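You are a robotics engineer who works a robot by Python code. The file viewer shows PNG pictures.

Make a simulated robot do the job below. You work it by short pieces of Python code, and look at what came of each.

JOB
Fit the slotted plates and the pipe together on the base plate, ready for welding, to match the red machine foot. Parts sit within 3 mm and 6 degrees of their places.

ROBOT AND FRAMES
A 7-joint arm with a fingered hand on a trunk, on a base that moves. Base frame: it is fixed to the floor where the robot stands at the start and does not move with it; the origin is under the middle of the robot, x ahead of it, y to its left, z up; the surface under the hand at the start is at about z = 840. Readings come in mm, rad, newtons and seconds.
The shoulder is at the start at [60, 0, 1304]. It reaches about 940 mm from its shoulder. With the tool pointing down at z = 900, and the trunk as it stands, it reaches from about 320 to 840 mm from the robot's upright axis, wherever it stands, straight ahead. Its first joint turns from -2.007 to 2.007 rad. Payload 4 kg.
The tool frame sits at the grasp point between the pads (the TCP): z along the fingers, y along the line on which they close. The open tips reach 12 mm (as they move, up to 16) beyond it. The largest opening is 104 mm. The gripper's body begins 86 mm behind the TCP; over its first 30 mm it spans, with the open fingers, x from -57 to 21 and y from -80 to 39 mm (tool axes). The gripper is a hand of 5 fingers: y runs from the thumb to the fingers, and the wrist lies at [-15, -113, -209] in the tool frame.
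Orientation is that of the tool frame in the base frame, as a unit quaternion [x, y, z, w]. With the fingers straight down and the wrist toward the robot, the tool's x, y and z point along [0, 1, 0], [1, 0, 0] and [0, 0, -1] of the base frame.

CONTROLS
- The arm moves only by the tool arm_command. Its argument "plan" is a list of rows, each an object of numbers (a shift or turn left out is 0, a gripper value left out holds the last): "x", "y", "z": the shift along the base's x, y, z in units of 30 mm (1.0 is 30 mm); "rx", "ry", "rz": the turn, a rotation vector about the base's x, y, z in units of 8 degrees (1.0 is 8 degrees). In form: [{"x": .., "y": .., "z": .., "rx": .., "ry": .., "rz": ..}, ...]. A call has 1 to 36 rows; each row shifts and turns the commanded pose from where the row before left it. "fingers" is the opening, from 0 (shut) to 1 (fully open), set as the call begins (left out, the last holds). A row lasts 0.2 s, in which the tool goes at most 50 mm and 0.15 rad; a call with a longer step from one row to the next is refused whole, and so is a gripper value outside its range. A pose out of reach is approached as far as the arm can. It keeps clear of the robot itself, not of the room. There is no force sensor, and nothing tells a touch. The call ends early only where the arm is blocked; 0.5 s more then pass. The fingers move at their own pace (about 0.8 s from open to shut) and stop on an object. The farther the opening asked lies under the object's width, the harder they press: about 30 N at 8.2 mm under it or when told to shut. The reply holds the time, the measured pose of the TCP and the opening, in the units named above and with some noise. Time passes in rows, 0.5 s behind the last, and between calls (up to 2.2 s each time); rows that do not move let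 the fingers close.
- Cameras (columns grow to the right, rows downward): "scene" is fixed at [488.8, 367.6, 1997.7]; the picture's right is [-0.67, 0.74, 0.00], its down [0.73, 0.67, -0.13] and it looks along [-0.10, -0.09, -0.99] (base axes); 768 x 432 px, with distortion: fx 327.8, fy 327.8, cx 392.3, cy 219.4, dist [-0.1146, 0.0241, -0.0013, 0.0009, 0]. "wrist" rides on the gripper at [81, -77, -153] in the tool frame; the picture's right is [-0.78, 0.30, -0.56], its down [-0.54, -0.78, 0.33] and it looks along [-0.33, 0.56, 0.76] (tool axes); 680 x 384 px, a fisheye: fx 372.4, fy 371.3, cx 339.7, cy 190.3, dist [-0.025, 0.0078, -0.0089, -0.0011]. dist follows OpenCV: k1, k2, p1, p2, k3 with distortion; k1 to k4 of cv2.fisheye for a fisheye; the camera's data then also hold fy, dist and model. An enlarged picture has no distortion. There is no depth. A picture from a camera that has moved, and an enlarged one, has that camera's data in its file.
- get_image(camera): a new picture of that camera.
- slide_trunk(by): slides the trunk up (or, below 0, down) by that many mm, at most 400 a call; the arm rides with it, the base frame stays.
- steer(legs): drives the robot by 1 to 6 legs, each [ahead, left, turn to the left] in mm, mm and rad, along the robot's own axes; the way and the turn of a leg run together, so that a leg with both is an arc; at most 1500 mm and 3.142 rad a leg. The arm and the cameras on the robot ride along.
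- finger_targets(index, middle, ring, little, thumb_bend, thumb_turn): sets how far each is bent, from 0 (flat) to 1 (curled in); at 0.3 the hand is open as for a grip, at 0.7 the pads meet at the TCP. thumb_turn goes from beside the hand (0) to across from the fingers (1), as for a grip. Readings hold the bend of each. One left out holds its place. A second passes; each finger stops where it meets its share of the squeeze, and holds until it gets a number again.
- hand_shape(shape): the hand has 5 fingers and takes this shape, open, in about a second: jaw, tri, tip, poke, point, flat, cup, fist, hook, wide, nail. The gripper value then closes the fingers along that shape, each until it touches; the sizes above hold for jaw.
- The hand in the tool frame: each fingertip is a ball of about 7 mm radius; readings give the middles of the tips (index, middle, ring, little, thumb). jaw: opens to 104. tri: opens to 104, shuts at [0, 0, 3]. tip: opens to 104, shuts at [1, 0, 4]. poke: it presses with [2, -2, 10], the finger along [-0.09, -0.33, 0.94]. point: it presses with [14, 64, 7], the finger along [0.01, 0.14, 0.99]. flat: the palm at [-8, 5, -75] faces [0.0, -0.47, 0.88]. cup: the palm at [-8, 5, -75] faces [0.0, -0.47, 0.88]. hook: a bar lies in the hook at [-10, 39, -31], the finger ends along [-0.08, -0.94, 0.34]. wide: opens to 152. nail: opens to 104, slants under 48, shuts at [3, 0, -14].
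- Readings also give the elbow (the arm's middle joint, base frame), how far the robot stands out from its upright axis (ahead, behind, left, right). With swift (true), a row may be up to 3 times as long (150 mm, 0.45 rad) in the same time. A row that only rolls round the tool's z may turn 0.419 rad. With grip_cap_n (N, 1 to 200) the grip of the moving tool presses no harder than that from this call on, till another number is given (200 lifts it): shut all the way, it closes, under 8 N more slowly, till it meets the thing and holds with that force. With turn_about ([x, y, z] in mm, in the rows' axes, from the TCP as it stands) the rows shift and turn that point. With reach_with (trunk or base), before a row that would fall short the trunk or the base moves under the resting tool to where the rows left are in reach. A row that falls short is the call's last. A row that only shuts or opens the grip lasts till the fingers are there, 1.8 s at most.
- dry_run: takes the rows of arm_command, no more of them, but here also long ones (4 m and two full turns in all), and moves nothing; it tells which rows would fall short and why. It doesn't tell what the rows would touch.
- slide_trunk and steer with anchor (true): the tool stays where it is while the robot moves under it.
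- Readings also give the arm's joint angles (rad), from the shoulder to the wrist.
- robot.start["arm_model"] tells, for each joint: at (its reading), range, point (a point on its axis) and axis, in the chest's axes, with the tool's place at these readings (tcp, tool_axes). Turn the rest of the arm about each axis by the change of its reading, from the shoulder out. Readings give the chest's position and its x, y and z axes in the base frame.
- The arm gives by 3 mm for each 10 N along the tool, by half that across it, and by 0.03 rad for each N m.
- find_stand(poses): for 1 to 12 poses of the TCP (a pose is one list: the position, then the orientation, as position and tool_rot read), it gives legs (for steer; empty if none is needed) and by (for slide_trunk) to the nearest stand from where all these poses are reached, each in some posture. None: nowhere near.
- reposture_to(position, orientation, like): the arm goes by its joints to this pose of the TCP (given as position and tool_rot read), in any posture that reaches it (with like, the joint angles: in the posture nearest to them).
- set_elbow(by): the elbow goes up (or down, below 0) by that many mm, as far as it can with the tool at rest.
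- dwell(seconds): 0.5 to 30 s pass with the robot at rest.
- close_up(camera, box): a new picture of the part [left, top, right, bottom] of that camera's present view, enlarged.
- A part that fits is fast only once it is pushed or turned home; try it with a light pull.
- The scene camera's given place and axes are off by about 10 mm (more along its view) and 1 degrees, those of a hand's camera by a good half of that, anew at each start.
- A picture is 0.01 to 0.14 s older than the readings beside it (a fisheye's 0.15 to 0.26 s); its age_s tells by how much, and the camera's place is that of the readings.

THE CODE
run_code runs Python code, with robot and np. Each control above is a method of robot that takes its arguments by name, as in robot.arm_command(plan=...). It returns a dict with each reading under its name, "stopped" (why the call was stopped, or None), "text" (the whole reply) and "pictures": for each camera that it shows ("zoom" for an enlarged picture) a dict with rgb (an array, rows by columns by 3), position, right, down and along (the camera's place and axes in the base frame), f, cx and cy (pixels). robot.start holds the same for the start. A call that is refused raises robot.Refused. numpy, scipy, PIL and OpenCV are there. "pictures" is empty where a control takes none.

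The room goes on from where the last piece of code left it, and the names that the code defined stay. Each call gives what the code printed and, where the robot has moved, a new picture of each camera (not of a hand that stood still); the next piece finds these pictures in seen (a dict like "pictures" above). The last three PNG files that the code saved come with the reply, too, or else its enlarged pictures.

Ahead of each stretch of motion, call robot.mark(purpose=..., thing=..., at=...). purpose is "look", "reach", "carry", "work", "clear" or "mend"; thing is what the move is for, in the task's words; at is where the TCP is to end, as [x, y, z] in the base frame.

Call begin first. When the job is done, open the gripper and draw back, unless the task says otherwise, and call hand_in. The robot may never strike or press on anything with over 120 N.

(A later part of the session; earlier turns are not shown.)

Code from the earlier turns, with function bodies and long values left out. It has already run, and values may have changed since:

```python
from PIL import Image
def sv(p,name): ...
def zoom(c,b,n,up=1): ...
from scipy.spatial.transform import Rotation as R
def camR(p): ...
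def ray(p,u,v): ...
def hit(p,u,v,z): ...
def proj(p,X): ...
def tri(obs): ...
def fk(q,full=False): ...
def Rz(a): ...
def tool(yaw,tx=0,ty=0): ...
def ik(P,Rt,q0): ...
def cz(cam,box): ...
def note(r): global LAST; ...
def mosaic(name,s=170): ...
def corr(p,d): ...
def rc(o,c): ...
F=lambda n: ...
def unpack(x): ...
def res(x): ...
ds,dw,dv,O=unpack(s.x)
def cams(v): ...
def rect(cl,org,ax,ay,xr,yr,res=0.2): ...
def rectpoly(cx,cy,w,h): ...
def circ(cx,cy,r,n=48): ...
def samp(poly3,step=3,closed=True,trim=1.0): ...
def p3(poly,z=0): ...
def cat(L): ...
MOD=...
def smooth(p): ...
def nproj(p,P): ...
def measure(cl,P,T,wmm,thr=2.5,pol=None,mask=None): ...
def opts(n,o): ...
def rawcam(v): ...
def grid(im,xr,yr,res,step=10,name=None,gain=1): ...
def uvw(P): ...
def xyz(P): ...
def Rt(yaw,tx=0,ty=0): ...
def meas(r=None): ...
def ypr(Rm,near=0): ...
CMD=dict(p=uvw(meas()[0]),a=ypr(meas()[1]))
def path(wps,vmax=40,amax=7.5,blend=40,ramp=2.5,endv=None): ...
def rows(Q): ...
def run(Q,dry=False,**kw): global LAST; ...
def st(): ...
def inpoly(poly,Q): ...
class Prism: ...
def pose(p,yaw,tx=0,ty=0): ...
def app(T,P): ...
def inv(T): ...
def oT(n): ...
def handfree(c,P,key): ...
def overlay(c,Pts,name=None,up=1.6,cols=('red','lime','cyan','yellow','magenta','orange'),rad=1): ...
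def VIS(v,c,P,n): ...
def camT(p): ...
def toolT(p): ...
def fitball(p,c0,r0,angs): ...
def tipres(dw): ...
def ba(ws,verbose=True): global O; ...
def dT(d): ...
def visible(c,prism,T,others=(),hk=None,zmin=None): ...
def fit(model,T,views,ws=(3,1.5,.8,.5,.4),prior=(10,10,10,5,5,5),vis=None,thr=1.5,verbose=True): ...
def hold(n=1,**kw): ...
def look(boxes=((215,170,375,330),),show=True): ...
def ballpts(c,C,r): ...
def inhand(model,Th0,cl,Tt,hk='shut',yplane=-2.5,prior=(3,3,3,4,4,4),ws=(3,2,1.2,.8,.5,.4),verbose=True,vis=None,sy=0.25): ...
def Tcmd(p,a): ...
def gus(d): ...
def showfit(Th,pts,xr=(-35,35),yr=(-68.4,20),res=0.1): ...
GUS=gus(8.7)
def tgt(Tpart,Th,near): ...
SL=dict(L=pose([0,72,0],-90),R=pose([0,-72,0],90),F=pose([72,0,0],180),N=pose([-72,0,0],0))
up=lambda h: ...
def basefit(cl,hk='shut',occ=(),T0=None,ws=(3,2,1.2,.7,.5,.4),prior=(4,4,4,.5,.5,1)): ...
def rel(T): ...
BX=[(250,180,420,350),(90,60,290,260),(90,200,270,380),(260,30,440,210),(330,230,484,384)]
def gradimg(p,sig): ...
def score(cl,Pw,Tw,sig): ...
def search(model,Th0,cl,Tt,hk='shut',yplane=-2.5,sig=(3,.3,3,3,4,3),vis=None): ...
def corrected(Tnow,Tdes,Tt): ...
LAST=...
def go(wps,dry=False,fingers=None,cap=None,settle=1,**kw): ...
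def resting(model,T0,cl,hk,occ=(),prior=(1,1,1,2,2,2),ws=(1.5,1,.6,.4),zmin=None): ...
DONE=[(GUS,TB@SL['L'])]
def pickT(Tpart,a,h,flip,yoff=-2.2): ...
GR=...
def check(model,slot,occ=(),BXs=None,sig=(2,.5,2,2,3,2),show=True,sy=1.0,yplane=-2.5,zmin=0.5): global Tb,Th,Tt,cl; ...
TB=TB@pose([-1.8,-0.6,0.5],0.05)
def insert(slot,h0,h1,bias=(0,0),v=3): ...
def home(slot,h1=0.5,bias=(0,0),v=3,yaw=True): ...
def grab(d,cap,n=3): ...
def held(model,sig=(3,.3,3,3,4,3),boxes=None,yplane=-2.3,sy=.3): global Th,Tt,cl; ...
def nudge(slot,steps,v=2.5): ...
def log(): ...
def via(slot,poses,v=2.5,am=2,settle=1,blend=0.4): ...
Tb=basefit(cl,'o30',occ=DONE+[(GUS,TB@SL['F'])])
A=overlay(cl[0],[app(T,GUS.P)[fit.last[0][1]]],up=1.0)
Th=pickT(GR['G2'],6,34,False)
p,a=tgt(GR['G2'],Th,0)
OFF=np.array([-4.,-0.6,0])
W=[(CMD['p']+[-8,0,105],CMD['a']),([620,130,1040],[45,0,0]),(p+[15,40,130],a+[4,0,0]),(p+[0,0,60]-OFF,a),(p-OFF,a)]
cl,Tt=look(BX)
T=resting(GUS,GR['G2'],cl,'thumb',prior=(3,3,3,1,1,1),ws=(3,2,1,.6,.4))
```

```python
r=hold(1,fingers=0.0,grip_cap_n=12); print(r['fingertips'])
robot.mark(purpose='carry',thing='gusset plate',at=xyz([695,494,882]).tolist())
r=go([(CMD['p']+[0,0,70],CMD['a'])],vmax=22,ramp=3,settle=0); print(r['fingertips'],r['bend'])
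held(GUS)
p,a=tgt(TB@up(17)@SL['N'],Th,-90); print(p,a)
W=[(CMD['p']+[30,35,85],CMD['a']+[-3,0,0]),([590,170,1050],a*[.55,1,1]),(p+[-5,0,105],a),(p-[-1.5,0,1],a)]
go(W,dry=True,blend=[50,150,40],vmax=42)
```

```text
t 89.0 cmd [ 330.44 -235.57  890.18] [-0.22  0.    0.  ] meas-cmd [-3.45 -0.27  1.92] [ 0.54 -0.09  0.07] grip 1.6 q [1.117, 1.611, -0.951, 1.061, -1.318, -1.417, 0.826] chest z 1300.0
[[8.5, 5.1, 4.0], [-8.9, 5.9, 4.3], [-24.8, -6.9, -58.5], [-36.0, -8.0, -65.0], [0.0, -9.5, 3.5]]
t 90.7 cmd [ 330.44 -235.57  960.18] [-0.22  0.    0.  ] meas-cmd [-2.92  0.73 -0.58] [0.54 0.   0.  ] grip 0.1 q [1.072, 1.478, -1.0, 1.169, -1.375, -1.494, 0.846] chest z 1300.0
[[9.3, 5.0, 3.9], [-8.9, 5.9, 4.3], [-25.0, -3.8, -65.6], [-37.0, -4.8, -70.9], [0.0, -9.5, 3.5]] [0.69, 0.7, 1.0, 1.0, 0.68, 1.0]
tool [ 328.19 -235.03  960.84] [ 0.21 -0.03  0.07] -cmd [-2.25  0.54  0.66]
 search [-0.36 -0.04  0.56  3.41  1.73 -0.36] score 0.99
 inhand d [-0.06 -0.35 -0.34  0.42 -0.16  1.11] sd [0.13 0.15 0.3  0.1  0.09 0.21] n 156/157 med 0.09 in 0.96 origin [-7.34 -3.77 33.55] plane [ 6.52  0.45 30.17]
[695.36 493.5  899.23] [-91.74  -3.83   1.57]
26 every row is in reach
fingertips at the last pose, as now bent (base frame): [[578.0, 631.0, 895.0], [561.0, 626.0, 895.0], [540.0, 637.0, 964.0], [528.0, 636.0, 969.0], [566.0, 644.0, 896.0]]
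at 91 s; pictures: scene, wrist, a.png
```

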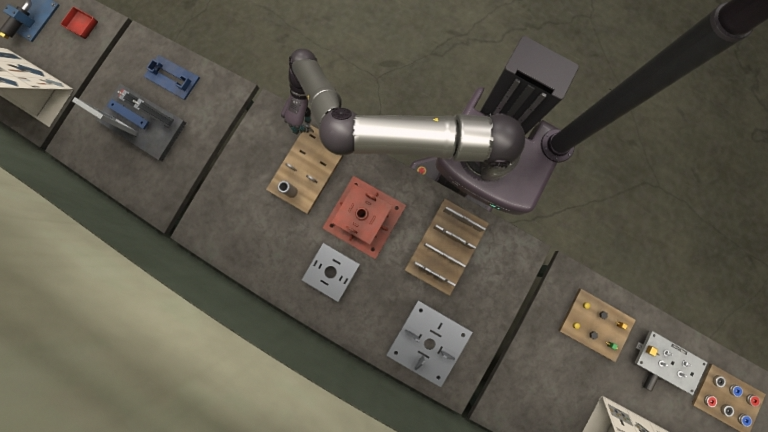

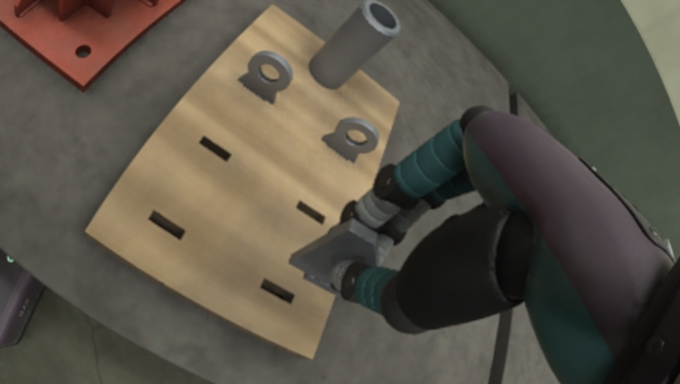

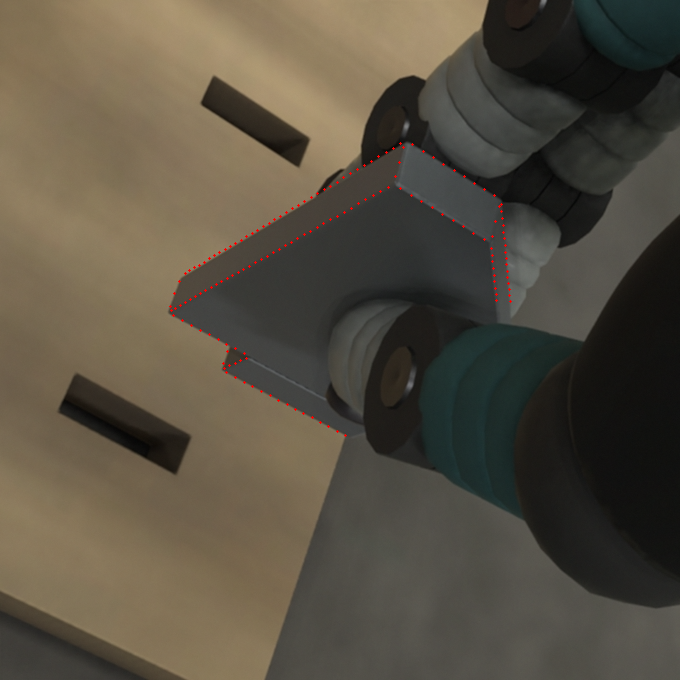

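```python
go(W,blend=[50,150,40],vmax=42)
e=check(GUS,SL['N'],DONE,sy=0.3,yplane=-2.2); log();
```

```text
t 97.1 cmd [696.86 493.5  898.23] [-91.74  -3.83   1.57] meas-cmd [-0.77 -0.47  1.67] [ 0.47 -0.13 -0.01] grip 0.1 q [-0.974, 1.482, -0.717, 1.166, 0.209, 1.07, 2.147] chest z 1301.1
tool [696.46 491.78 899.78] [-91.45  -3.89   1.52] -cmd [-0.4  -1.72  1.55]
 search [-0.27 -0.47  0.8   0.51  0.54  0.8 ] score 0.96
 inhand d [-0.04 -0.13 -0.25 -0.04 -0.07  0.26] sd [0.14 0.16 0.33 0.13 0.11 0.22] n 145/158 med 0.04 in 0.97 origin [-7.92 -3.66 32.92] plane [ 6.89  0.53 29.61]
 fit d [ 0.34 -2.17  0.21  0.1  -0.09 -0.05] sd [0.04 0.05 0.09 0.05 0.05 0.04] n 265/431 med 0.07 in 0.97
part in slot frame [ 0.18  0.29 18.07  0.31  0.62  1.4 ] tips [[8.2, 5.1, 3.6], [-9.1, 4.7, 3.8], [-1.6, -10.5, 2.5]]
true-cmd (base axes) [-0.63  0.47  1.44 -0.16  0.14  0.34]
at 97 s; pictures: scene, wrist, a.png
```

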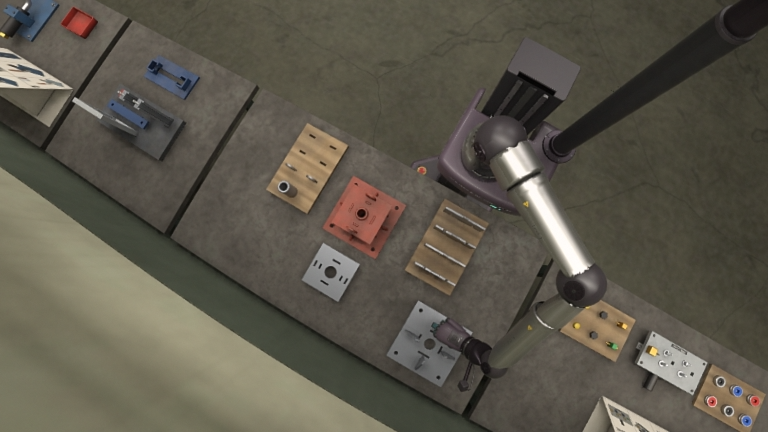

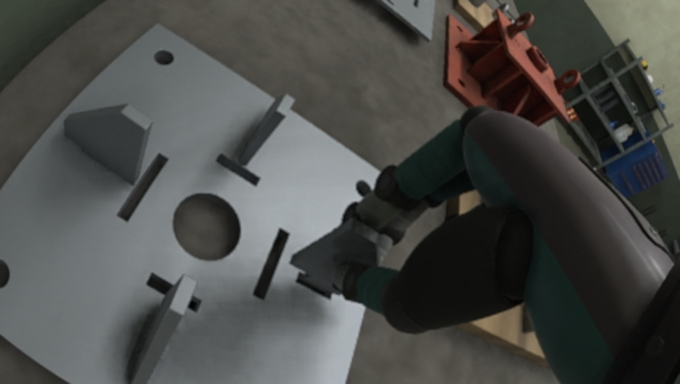

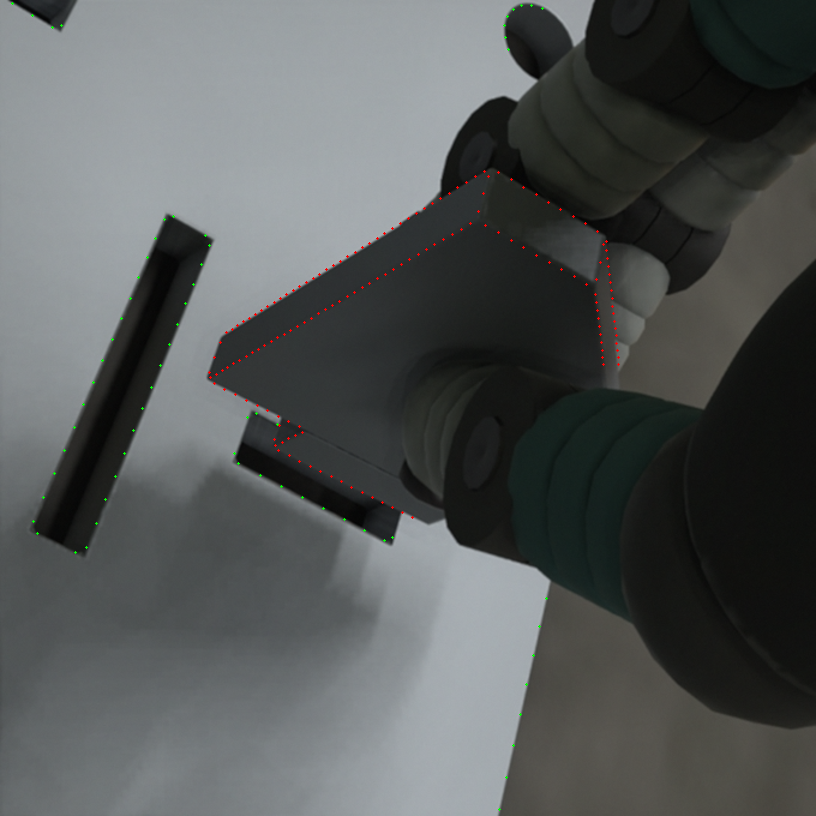

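```python
via(SL['N'],[(0.1,0,11.2,0,0,0)],v=3)
e=check(GUS,SL['N'],DONE,sy=0.3,yplane=-2.2); log();
```

```text
t 98.1 cmd [696.39 493.24 891.44] [-93.15  -4.12   2.2 ] meas-cmd [-2.98  0.19  1.76] [ 0.73 -0.12  0.18] grip 0.1 q [-0.974, 1.503, -0.719, 1.15, 0.216, 1.077, 2.176] chest z 1301.1
tool [694.62 492.82 893.41] [-92.49  -4.29   2.1 ] -cmd [-1.77 -0.42  1.98]
 search [ 0.16 -0.36  0.52 -0.02  0.1  -0.16] score 0.96
 inhand d [-0.09 -0.12 -0.41 -0.02 -0.06  0.09] sd [0.13 0.17 0.34 0.14 0.11 0.21] n 142/158 med 0.04 in 0.96 origin [-7.91 -3.72 32.79] plane [ 6.86  0.46 29.49]
 fit d [-0.9  -0.12 -0.06  0.12 -0.09  0.05] sd [0.04 0.06 0.1  0.05 0.05 0.04] n 263/436 med 0.08 in 0.98
part in slot frame [-0.07 -0.67 12.03 -0.15  0.08  0.2 ] tips [[8.2, 5.1, 3.6], [-9.1, 4.7, 3.8], [-1.6, -10.5, 2.5]]
true-cmd (base axes) [-0.79 -0.18  2.14 -0.28  0.2   0.61]
at 98 s; pictures: scene, wrist, a.png
```

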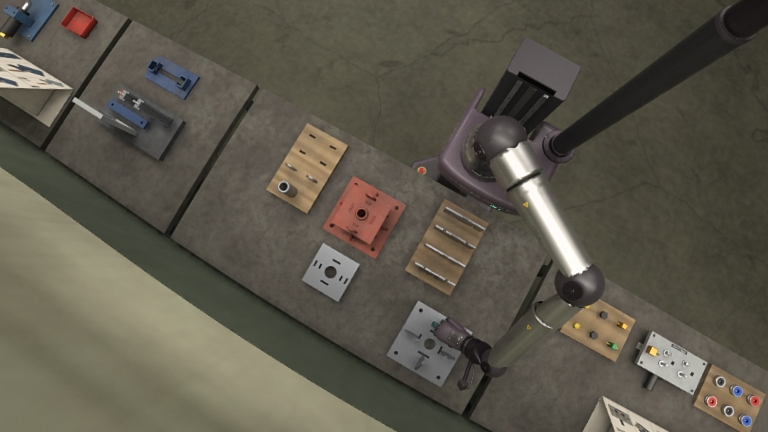

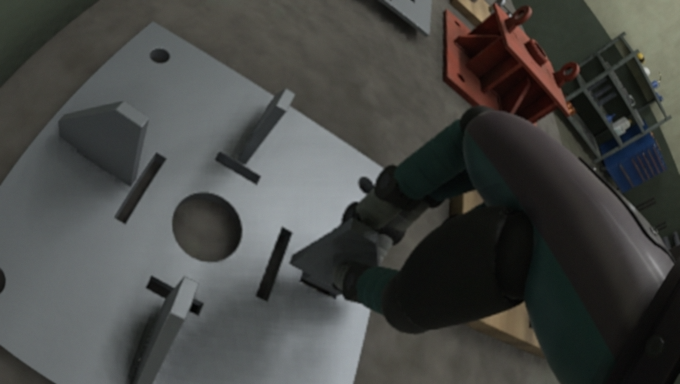

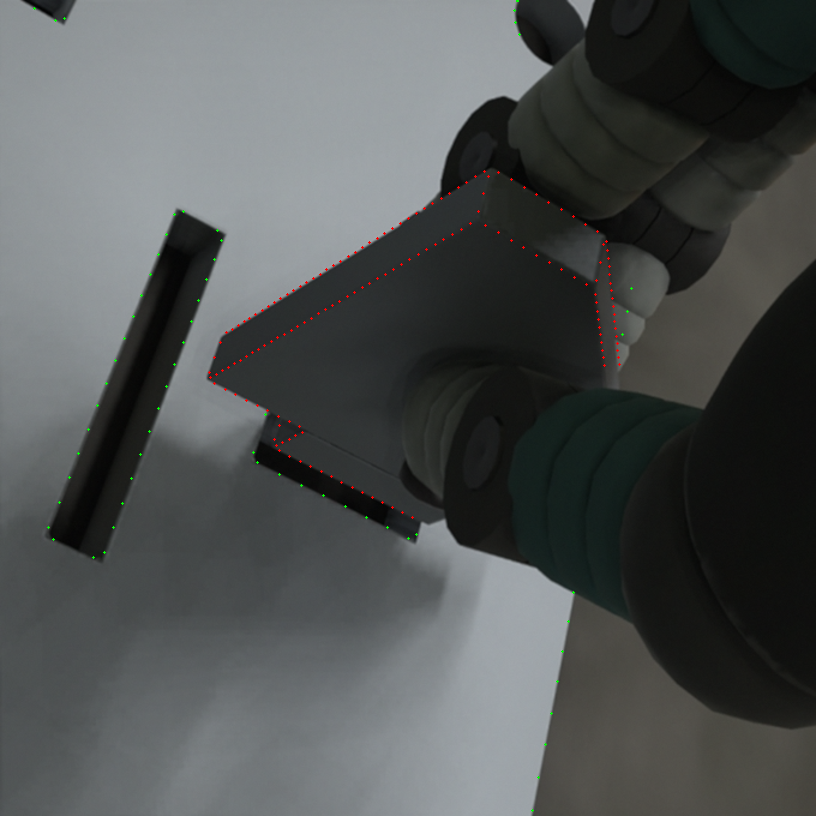

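```python
nudge(SL['N'],[(0.25,0.7,-1),(0.25,0.7,-5)])
e=check(GUS,SL['N'],DONE,sy=0.3,yplane=-2.2); log();
```

```text
t 99.0 cmd [696.66 493.95 886.44] [-93.15  -4.12   2.2 ] meas-cmd [-2.45  0.33  2.66] [ 0.73 -0.12  0.18] grip 0.1 q [-0.97, 1.517, -0.716, 1.136, 0.218, 1.077, 2.182] chest z 1301.1
tool [695.52 493.5  887.44] [-92.58  -4.19   2.11] -cmd [-1.14 -0.45  1.  ]
 search [ 0.25 -0.26  0.37  0.02 -0.02 -0.  ] score 0.97
 inhand d [-0.31 -0.23 -0.52  0.05 -0.01 -0.07] sd [0.14 0.21 0.34 0.15 0.13 0.37] n 126/140 med 0.05 in 0.98 origin [-7.96 -3.71 32.94] plane [ 6.92  0.52 29.64]
 fit d [-0.31 -0.49 -1.06  0.11 -0.02 -0.08] sd [0.04 0.05 0.09 0.04 0.05 0.04] n 261/435 med 0.08 in 0.97
part in slot frame [ 0.17  0.27  6.82  0.02 -0.04  0.16] tips [[8.2, 5.1, 3.6], [-9.1, 4.7, 3.8], [-1.6, -10.5, 2.5]]
true-cmd (base axes) [-0.8   0.01  2.09 -0.18  0.12  0.65]
at 99 s; pictures: scene, wrist, a.png
```

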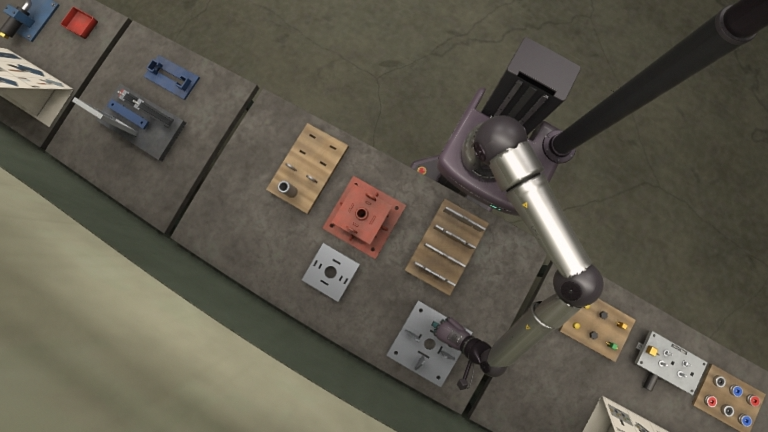

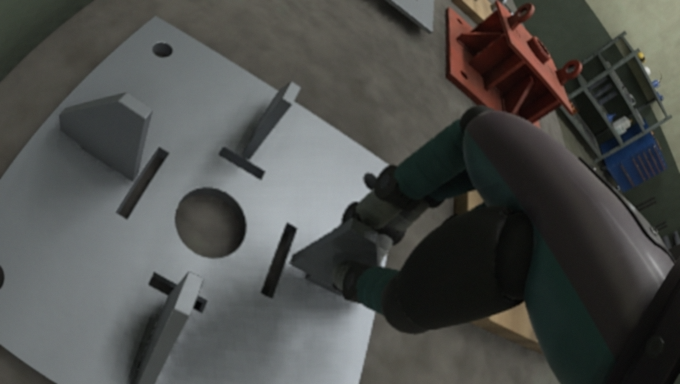

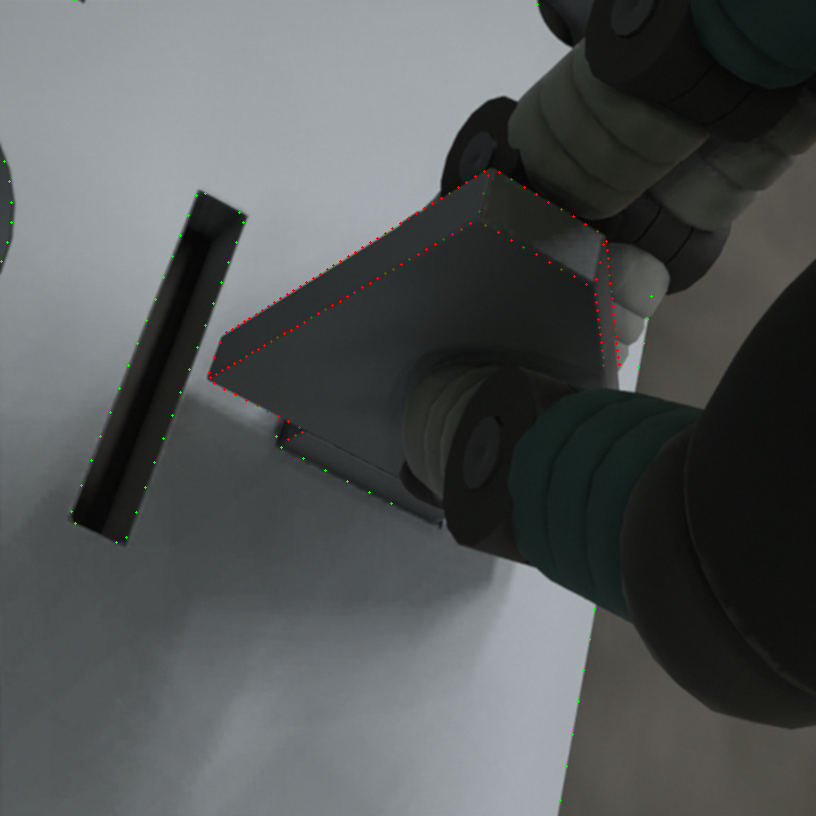

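```python
nudge(SL['N'],[(-0.2,-0.2,-2.5),(-0.9,-0.2,-6.4)])
robot.mark(purpose='clear',thing='gusset plate',at=xyz(CMD['p']+[0,0,80]).tolist())
hold(1,fingers=0.3)
cl,Tt=look(BX); Tb=basefit(cl,'o30',occ=DONE+[(GUS,TB@SL['N'])]); T=resting(GUS,Tb@SL['N'],cl,'thumb',prior=(1,1,.3,2,.5,2)); print('seated',rel(inv(Tb@SL['N'])@T))
A=overlay(cl[0],[app(T,GUS.P)[fit.last[0][1]]],'a.png',up=1.0)
DONE.append((GUS,TB@SL['N']))
def mirror(h): return h+[(-a,b) for a,b in h[::-1]]
UP=Prism(mirror([(22,-8.7),(22,0),(75,0),(75,70),(47.2,70),(45.55,68),(45.55,35),(38.45,35),(38.45,68),(36.8,70),(15,70),(15,75)]),step=2.5,skip=lambda P:P[:,2]>70.5)
DN=Prism(mirror([(14,-8.7),(14,0),(36.8,0),(38.45,2),(38.45,35),(45.55,35),(45.55,2),(47.2,0),(75,0),(75,70),(9,70),(9,75)]),step=2.5,skip=lambda P:P[:,2]>70.5)
PR={}
for n,u,m in [('B4',105,UP),('B3',35,DN),('B2',-35,UP),('B1',-105,DN)]:
    T0=oT('rB')@pose([u,0,0],90)
    PR[n]=fit(m,T0,[(cams('w2'),'open'),(cams('s'),None),(cams('w3'),'open')],ws=(1.5,1,.6,.4),prior=(1,1,.5,1,.3,1),vis=lambda c,P:P[:,2]>O['rB'][2]); print(n,uvw(PR[n][:3,3]))
Th=pickT(PR['B2'],0,70.5,True); p,a=tgt(PR['B2'],Th,-180); print(p,a)
W=[(CMD['p']+[-5,0,120],CMD['a']),(p+[60,20,90],a+[15,0,0]),(p+[0,0,50],a),(p,a)]
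go(W,dry=True,blend=[45,45,20])
```

```text
t 100.3 cmd [695.76 493.78 880.04] [-93.15  -4.12   2.2 ] meas-cmd [-1.68 -1.01  2.56] [ 0.39 -0.21 -0.04] grip 0.6 q [-0.967, 1.529, -0.712, 1.126, 0.222, 1.079, 2.19] chest z 1301.2
t 102.0 cmd [695.76 493.78 880.04] [-93.15  -4.12   2.2 ] meas-cmd [-2.33 -0.24 -0.44] [ 0.27 -0.09 -0.03] grip 31.8 q [-0.967, 1.532, -0.712, 1.122, 0.223, 1.08, 2.194] chest z 1301.1
tool [695.42 493.41 881.13] [-92.94  -4.31   2.18] -cmd [-0.34 -0.37  1.1 ]
 fit d [ 1.15  0.15  1.39  0.08 -0.15  0.07] sd [0.04 0.06 0.11 0.05 0.07 0.05] n 220/413 med 0.07 in 0.99
 fit d [-0.22  0.2   0.02  0.31 -0.11  0.82] sd [0.16 0.3  0.25 0.16 0.14 0.59] n 130/139 med 0.04 in 0.91
seated [-0.22  0.2   0.02  0.31 -0.11  0.82]
 fit d [-0.05 -0.33 -0.36  0.12  0.09 -0.03] sd [0.06 0.06 0.1  0.06 0.06 0.02] n 594/844 med 0.12 in 0.67
B4 [542.55 383.36 855.69]
 fit d [-0.03 -0.07  0.89  0.17  0.04 -0.04] sd [0.05 0.02 0.1  0.03 0.06 0.02] n 622/859 med 0.12 in 0.68
B3 [472.28 383.64 856.94]
 fit d [-0.42 -0.17  0.88  0.05  0.37  0.02] sd [0.11 0.05 0.19 0.04 0.1  0.03] n 441/961 med 0.16 in 0.62
B2 [402.38 383.5  856.93]
 fit d [ 0.23  0.34 -0.06  0.08 -0.01 -0.03] sd [0.05 0.06 0.22 0.06 0.07 0.03] n 382/771 med 0.09 in 0.68
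B1 [331.88 384.42 855.99]
[400.25 383.96 927.43] [-180.19   -0.05    0.37]
19 every row is in reach
fingertips at the last pose, as now bent (base frame): [[283.0, 448.0, 924.0], [278.0, 465.0, 924.0], [304.0, 488.0, 984.0], [302.0, 500.0, 991.0], [326.0, 467.0, 925.0]]
at 102 s; pictures: scene, wrist, a.png
```

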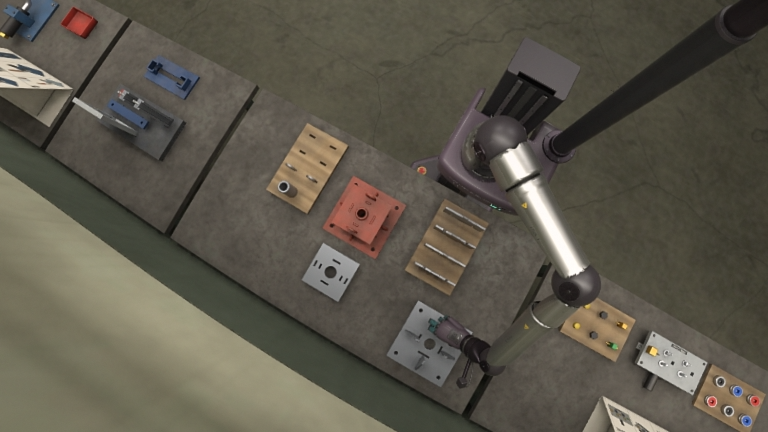

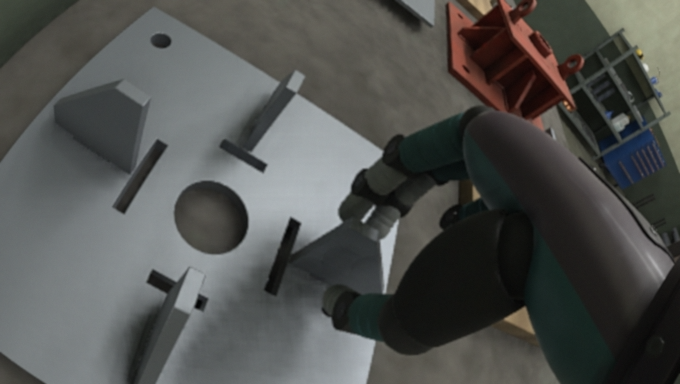

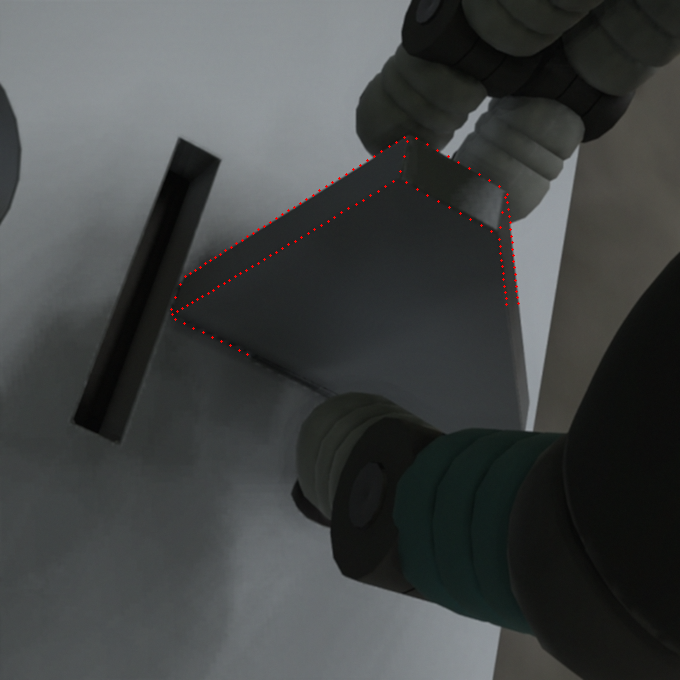

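```python
def pickT(Tpart,a,h,flip,yoff=-2.2,tx=0):
    """part in the tool frame for a pinch with the contacts at (a,h-3.6); tx pre-tilts the tool"""
    Th_=np.eye(4); Th_[:3,:3]=R.from_euler('x',-tx,degrees=True).as_matrix()@(np.diag([-1,1,-1.]) if flip else np.diag([1,-1,-1.])); Th_[:3,3]=np.array([0,yoff,3.6])-Th_[:3,:3]@np.array([a,0,h-3.6]); return Th_
for n,u in [('B4',105.3),('B3',35.1),('B2',-34.9),('B1',-105.3)]: PR[n]=oT('rB')@pose([u,0,0],90)
SL.update(UN=pose([-42,0,0],90),UF=pose([42,0,0],90))
Th=pickT(PR['B2'],0,70.5,True,tx=-3); p,a=tgt(PR['B2'],Th,-180); print(p,a)
p2,a2=tgt(TB@SL['UN'],Th,-180)
W=[(CMD['p']+[-5,0,120],CMD['a']),(p+[60,20,90],a+[15,0,0]),(p+[0,0,50],a),(p-[-1,0,1],a)]
go(W+[(p+[0,0,110],a),(p2+[0,0,110],a2),(p2,a2)],dry=True,blend=5,vmax=70,amax=12)
robot.mark(purpose='reach',thing='slotted plate',at=xyz(p).tolist())
go(W,blend=[45,45,20])
BP=[(230,170,420,360),(90,60,290,260),(90,190,284,384),(260,30,440,210),(330,230,484,384)]
cl,Tt=look(BP)
T=resting(UP,PR['B2'],cl,'o30',prior=(3,3,3,1,1,1),ws=(3,2,1,.6,.4)); print('in tool',rel(inv(Th)@inv(Tt)@T))
overlay(cl[0],[app(T,UP.P)[fit.last[0][1]]],'a.png',up=1.2);
```

```text
[400.31 383.93 926.66] [-180.21   -3.      0.  ]
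21 would fall short: row 18, 19, 20, 21 (row 18: joint 6, 7 at its end (1 is at the shoulder); short by 35.0 mm and 0.0 rad; another posture of the arm reaches the last pose; with reach_with the robot looks for a place from which the rows are in reach)
fingertips at the last pose, as now bent (base frame): [[568.0, 627.0, 917.0], [563.0, 644.0, 917.0], [592.0, 667.0, 975.0], [591.0, 679.0, 982.0], [611.0, 645.0, 915.0]]
t 106.3 cmd [401.31 383.93 925.66] [-180.21   -3.      0.  ] meas-cmd [-1.67 -0.12 -0.26] [ 0.36 -0.2   0.21] grip 31.5 q [-0.857, 1.216, -0.621, 2.059, 0.965, 1.077, 2.564] chest z 1301.4
tool [399.13 381.89 925.81] [-179.95   -3.16    0.25] -cmd [-2.18 -2.04  0.16]
 fit d [-1.57  1.85 -0.5  -0.25  0.02 -0.15] sd [0.09 0.27 0.35 0.25 0.11 0.14] n 167/167 med 0.07 in 0.79
in tool [ 0.77  0.47  0.35 -0.41 -0.22 -0.42]
at 106 s; pictures: scene, wrist, a.png
```

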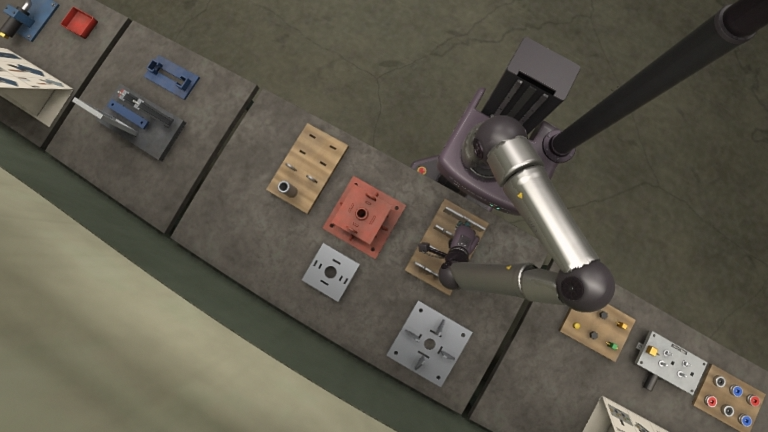

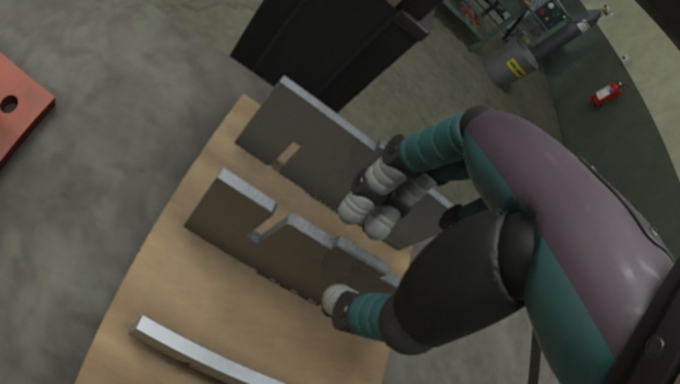

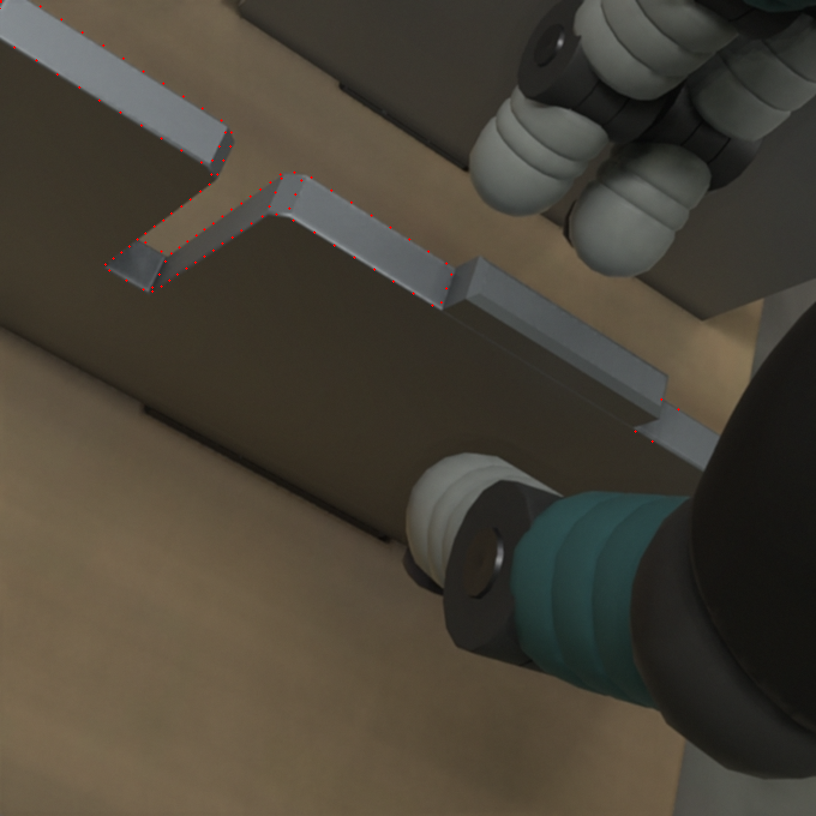

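```python
r=hold(1,fingers=0.0,grip_cap_n=22); print(r['fingertips'])
robot.mark(purpose='carry',thing='slotted plate',at=xyz([803,494,919]).tolist())
r=go([(CMD['p']+[0,0,60],CMD['a'])],vmax=18,ramp=3,settle=0); print(r['fingertips'],r['bend'])
BH=[(160,150,330,320),(270,190,440,360),(330,230,484,384)]
held(UP,boxes=BH,sig=(3,.3,3,3,2,3))
A=np.hstack([overlay(c,[inhand.pts],up=1.1) for c in cl[:2]]); Image.fromarray(A).save('a.png'); print(rel(Tcmd([0,0,0],[90,0,0])@Th)[3:], tgt(TB@SL['UF'],Th,0))
```

```text
t 108.4 cmd [401.31 383.93 925.66] [-180.21   -3.      0.  ] meas-cmd [-2.08 -1.05  0.24] [ 0.36 -0.2   0.21] grip 1.6 q [-0.855, 1.218, -0.621, 2.059, 0.965, 1.075, 2.564] chest z 1301.4
[[8.6, 5.8, 4.3], [-13.1, 5.3, 3.3], [-25.7, -6.0, -62.3], [-36.8, -7.7, -67.4], [0.1, -9.5, 2.8]]
t 110.6 cmd [401.31 383.93 985.66] [-180.21   -3.      0.  ] meas-cmd [-2.88 -0.05  1.14] [ 0.36 -0.2   0.21] grip 1.6 q [-0.927, 1.056, -0.733, 2.14, 0.859, 1.164, 2.608] chest z 1302.9
[[5.0, 6.4, 3.7], [-11.8, 5.2, 3.4], [-24.4, -3.4, -65.7], [-37.5, -5.1, -70.9], [-0.9, -9.2, 2.5]] [0.7, 0.71, 1.0, 1.0, 0.69, 1.0]
tool [400.08 382.93 988.37] [-180.02   -3.11    0.22] -cmd [-1.23 -1.    2.71]
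 search [ 0.3   0.42  3.18  0.77 -1.31 -4.44] score 0.96
 inhand d [ 0.02  0.36 -1.52 -0.51  0.24 -0.02] sd [0.04 0.05 0.12 0.04 0.05 0.03] n 226/234 med 0.06 in 0.99 origin [-1.94 -4.08 68.8 ] plane [-0.63 -1.43 65.24]
[-2.58 -1.46  8.32] (array([802.26, 492.5 , 917.25]), array([-176.57,   -2.77,    1.06]))
at 111 s; pictures: scene, wrist, a.png
```

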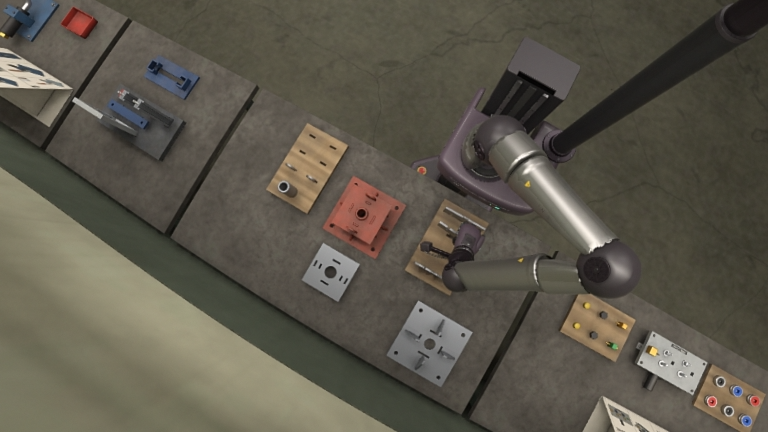

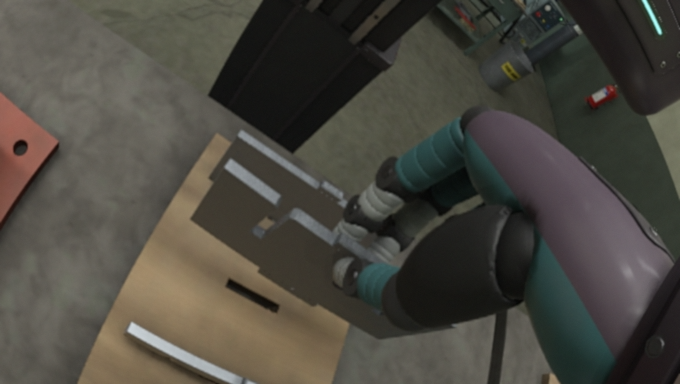

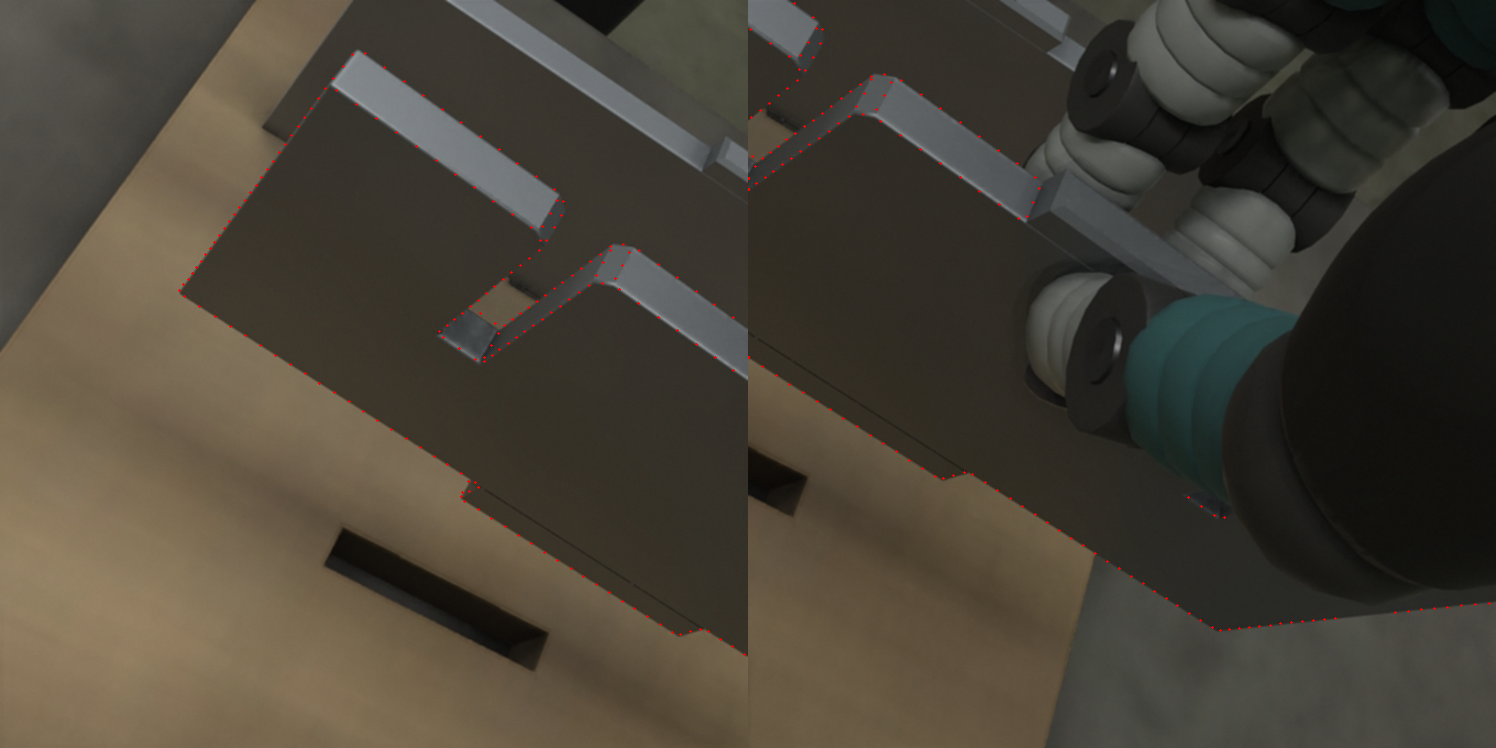

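```python
SL.update(UF=pose([42,0,0],-90),UN=pose([-42,0,0],-90))
p,a=tgt(TB@pose([-5,0,17],0)@SL['UF'],Th,0); print(p,a)
W=[(CMD['p']+[15,5,55],CMD['a']+[3,0,0]),([600,450,1035],[-85,a[1],a[2]]),(p+[-3,0,85],a),(p-[-1.2,0,1],a)]
go(W,dry=True,blend=[30,100,30],vmax=35,amax=7)
go(W,blend=[30,100,30],vmax=35,amax=7)
BP=[(160,150,330,320),(270,190,440,360),(330,230,484,384),(90,60,290,260),(90,190,284,384),(260,30,440,210)]
e=check(UP,SL['UF'],DONE,BXs=BP,sy=2,sig=(2,.8,2,2,2,3)); log();
def two():
    Image.fromarray(np.hstack([overlay(c,[inhand.pts,app(Tb,MOD['base'][0])[fit.last[0][1]]],up=1.1) for c in cl[:2]])).save('a.png')
two()
```

```text
[798.68 494.02 934.25] [ 3.43 -2.77  1.06]
32 every row is in reach
fingertips at the last pose, as now bent (base frame): [[674.0, 664.0, 930.0], [677.0, 647.0, 931.0], [669.0, 630.0, 999.0], [671.0, 618.0, 1004.0], [660.0, 654.0, 931.0]]
t 118.6 cmd [799.88 494.02 933.25] [ 3.43 -2.77  1.06] meas-cmd [-2.53  0.69  1.05] [0.32 0.15 0.04] grip 0.1 q [-0.656, 1.218, -0.483, 1.515, -0.559, -0.225, 1.148] chest z 1301.3
tool [799.18 493.82 933.37] [ 3.79 -2.76  0.86] -cmd [-0.71 -0.2   0.12]
 search [-1.    0.75  2.96 -0.14  2.2  -5.  ] score 0.11
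 inhand d [-0.25 -0.85  1.14 -0.06  0.49  0.86] sd [0.15 0.2  0.39 0.16 0.15 0.15] n 19/253 med 0.09 in 0.79 origin [ 2.05 -5.39 64.67] plane [ 0.29  0.14 61.17]
 fit d [ 1.07 -0.2   0.04  0.04  0.03  0.14] sd [0.07 0.06 0.17 0.09 0.11 0.04] n 121/388 med 0.03 in 0.93
part in slot frame [-3.49 -7.39 20.23 -0.11  2.46 -3.93] tips [[6.8, -4.5, 1.1], [-7.1, 9.0, 6.6], [-10.1, 5.4, -2.2]]
true-cmd (base axes) [-1.82 -0.05  0.1  -0.23 -0.04  0.21]
at 119 s; pictures: scene, wrist, a.png
```

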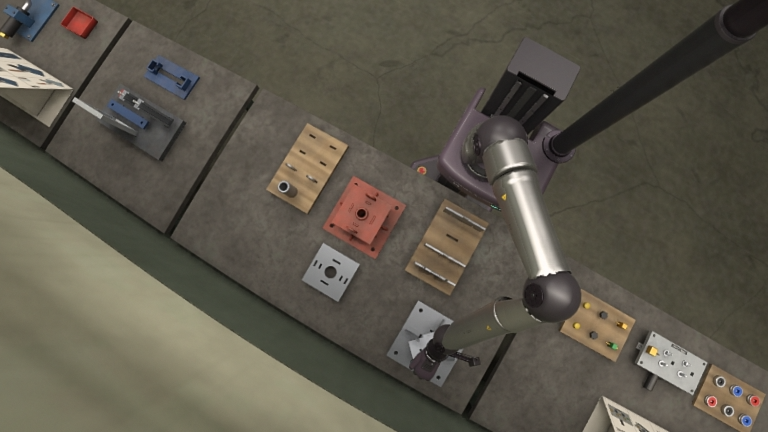

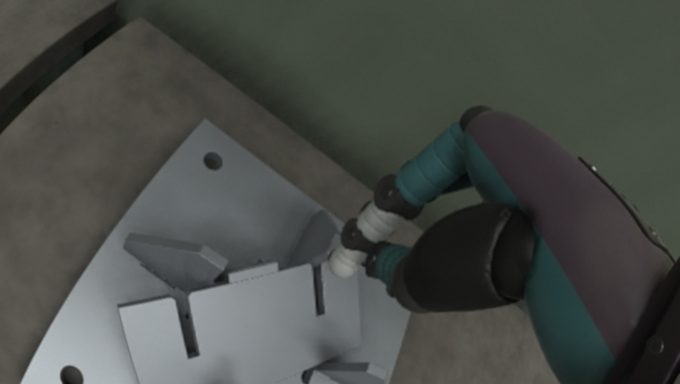

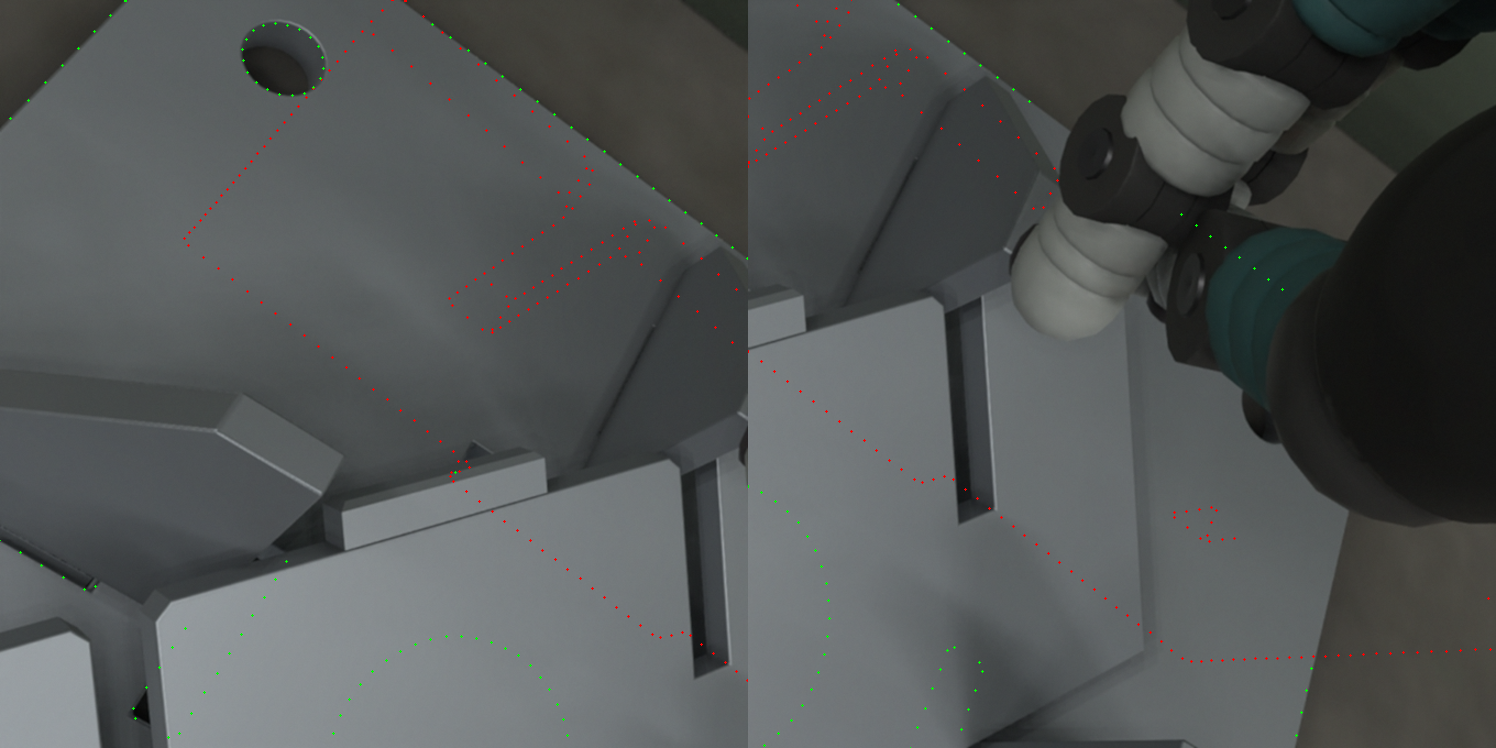

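```python
print(LAST['text'])
zoom('scene',[385,298,478,390],'a',1.6)
zoom('wrist',[100,170,420,384],'b',1.6)
v=mosaic('drop')
Image.fromarray(v['full']['rgb']).resize((1360,768),Image.BICUBIC).save('c.png')
```

```text
t: 118.6
position: [668.4, 658.6, 934.3]
tool_rot: [0.598, 0.801, 0.024, 0.006]
grip_width: 0.1
shape: tri
bend: [0.74, 0.66, 1.0, 1.0, 0.71, 1.0]
fingertips: [[6.8, -4.5, 1.1], [-7.1, 9.0, 6.6], [-24.8, -5.1, -64.6], [-37.3, -6.1, -69.8], [-10.1, 5.4, -2.2]]
joint angles: [-0.656, 1.218, -0.483, 1.515, -0.559, -0.225, 1.148]
elbow: [351.7, 610.6, 1424.7]
joints allow a turn about the tool's z of: [2.269, -2.443]
trunk travel left (down, up): [-881.0, 109.0]
robot x, y, heading: [75.6, 345.9, 0.22]
stands out: [689.0, 276.0, 277.0, 276.0]
chest position: [81.4, 348.9, 1301.3]
chest axes: [[0.9763, 0.2162, -0.0018], [-0.2162, 0.9763, -0.0016], [0.0015, 0.0019, 1.0]]
a 1444.9 204.3 -349.1 (435, 768, 3)
b 609.0 531.0 144.4 (680, 680, 3)
at 120 s; pictures: a.png, b.png, c.png
```

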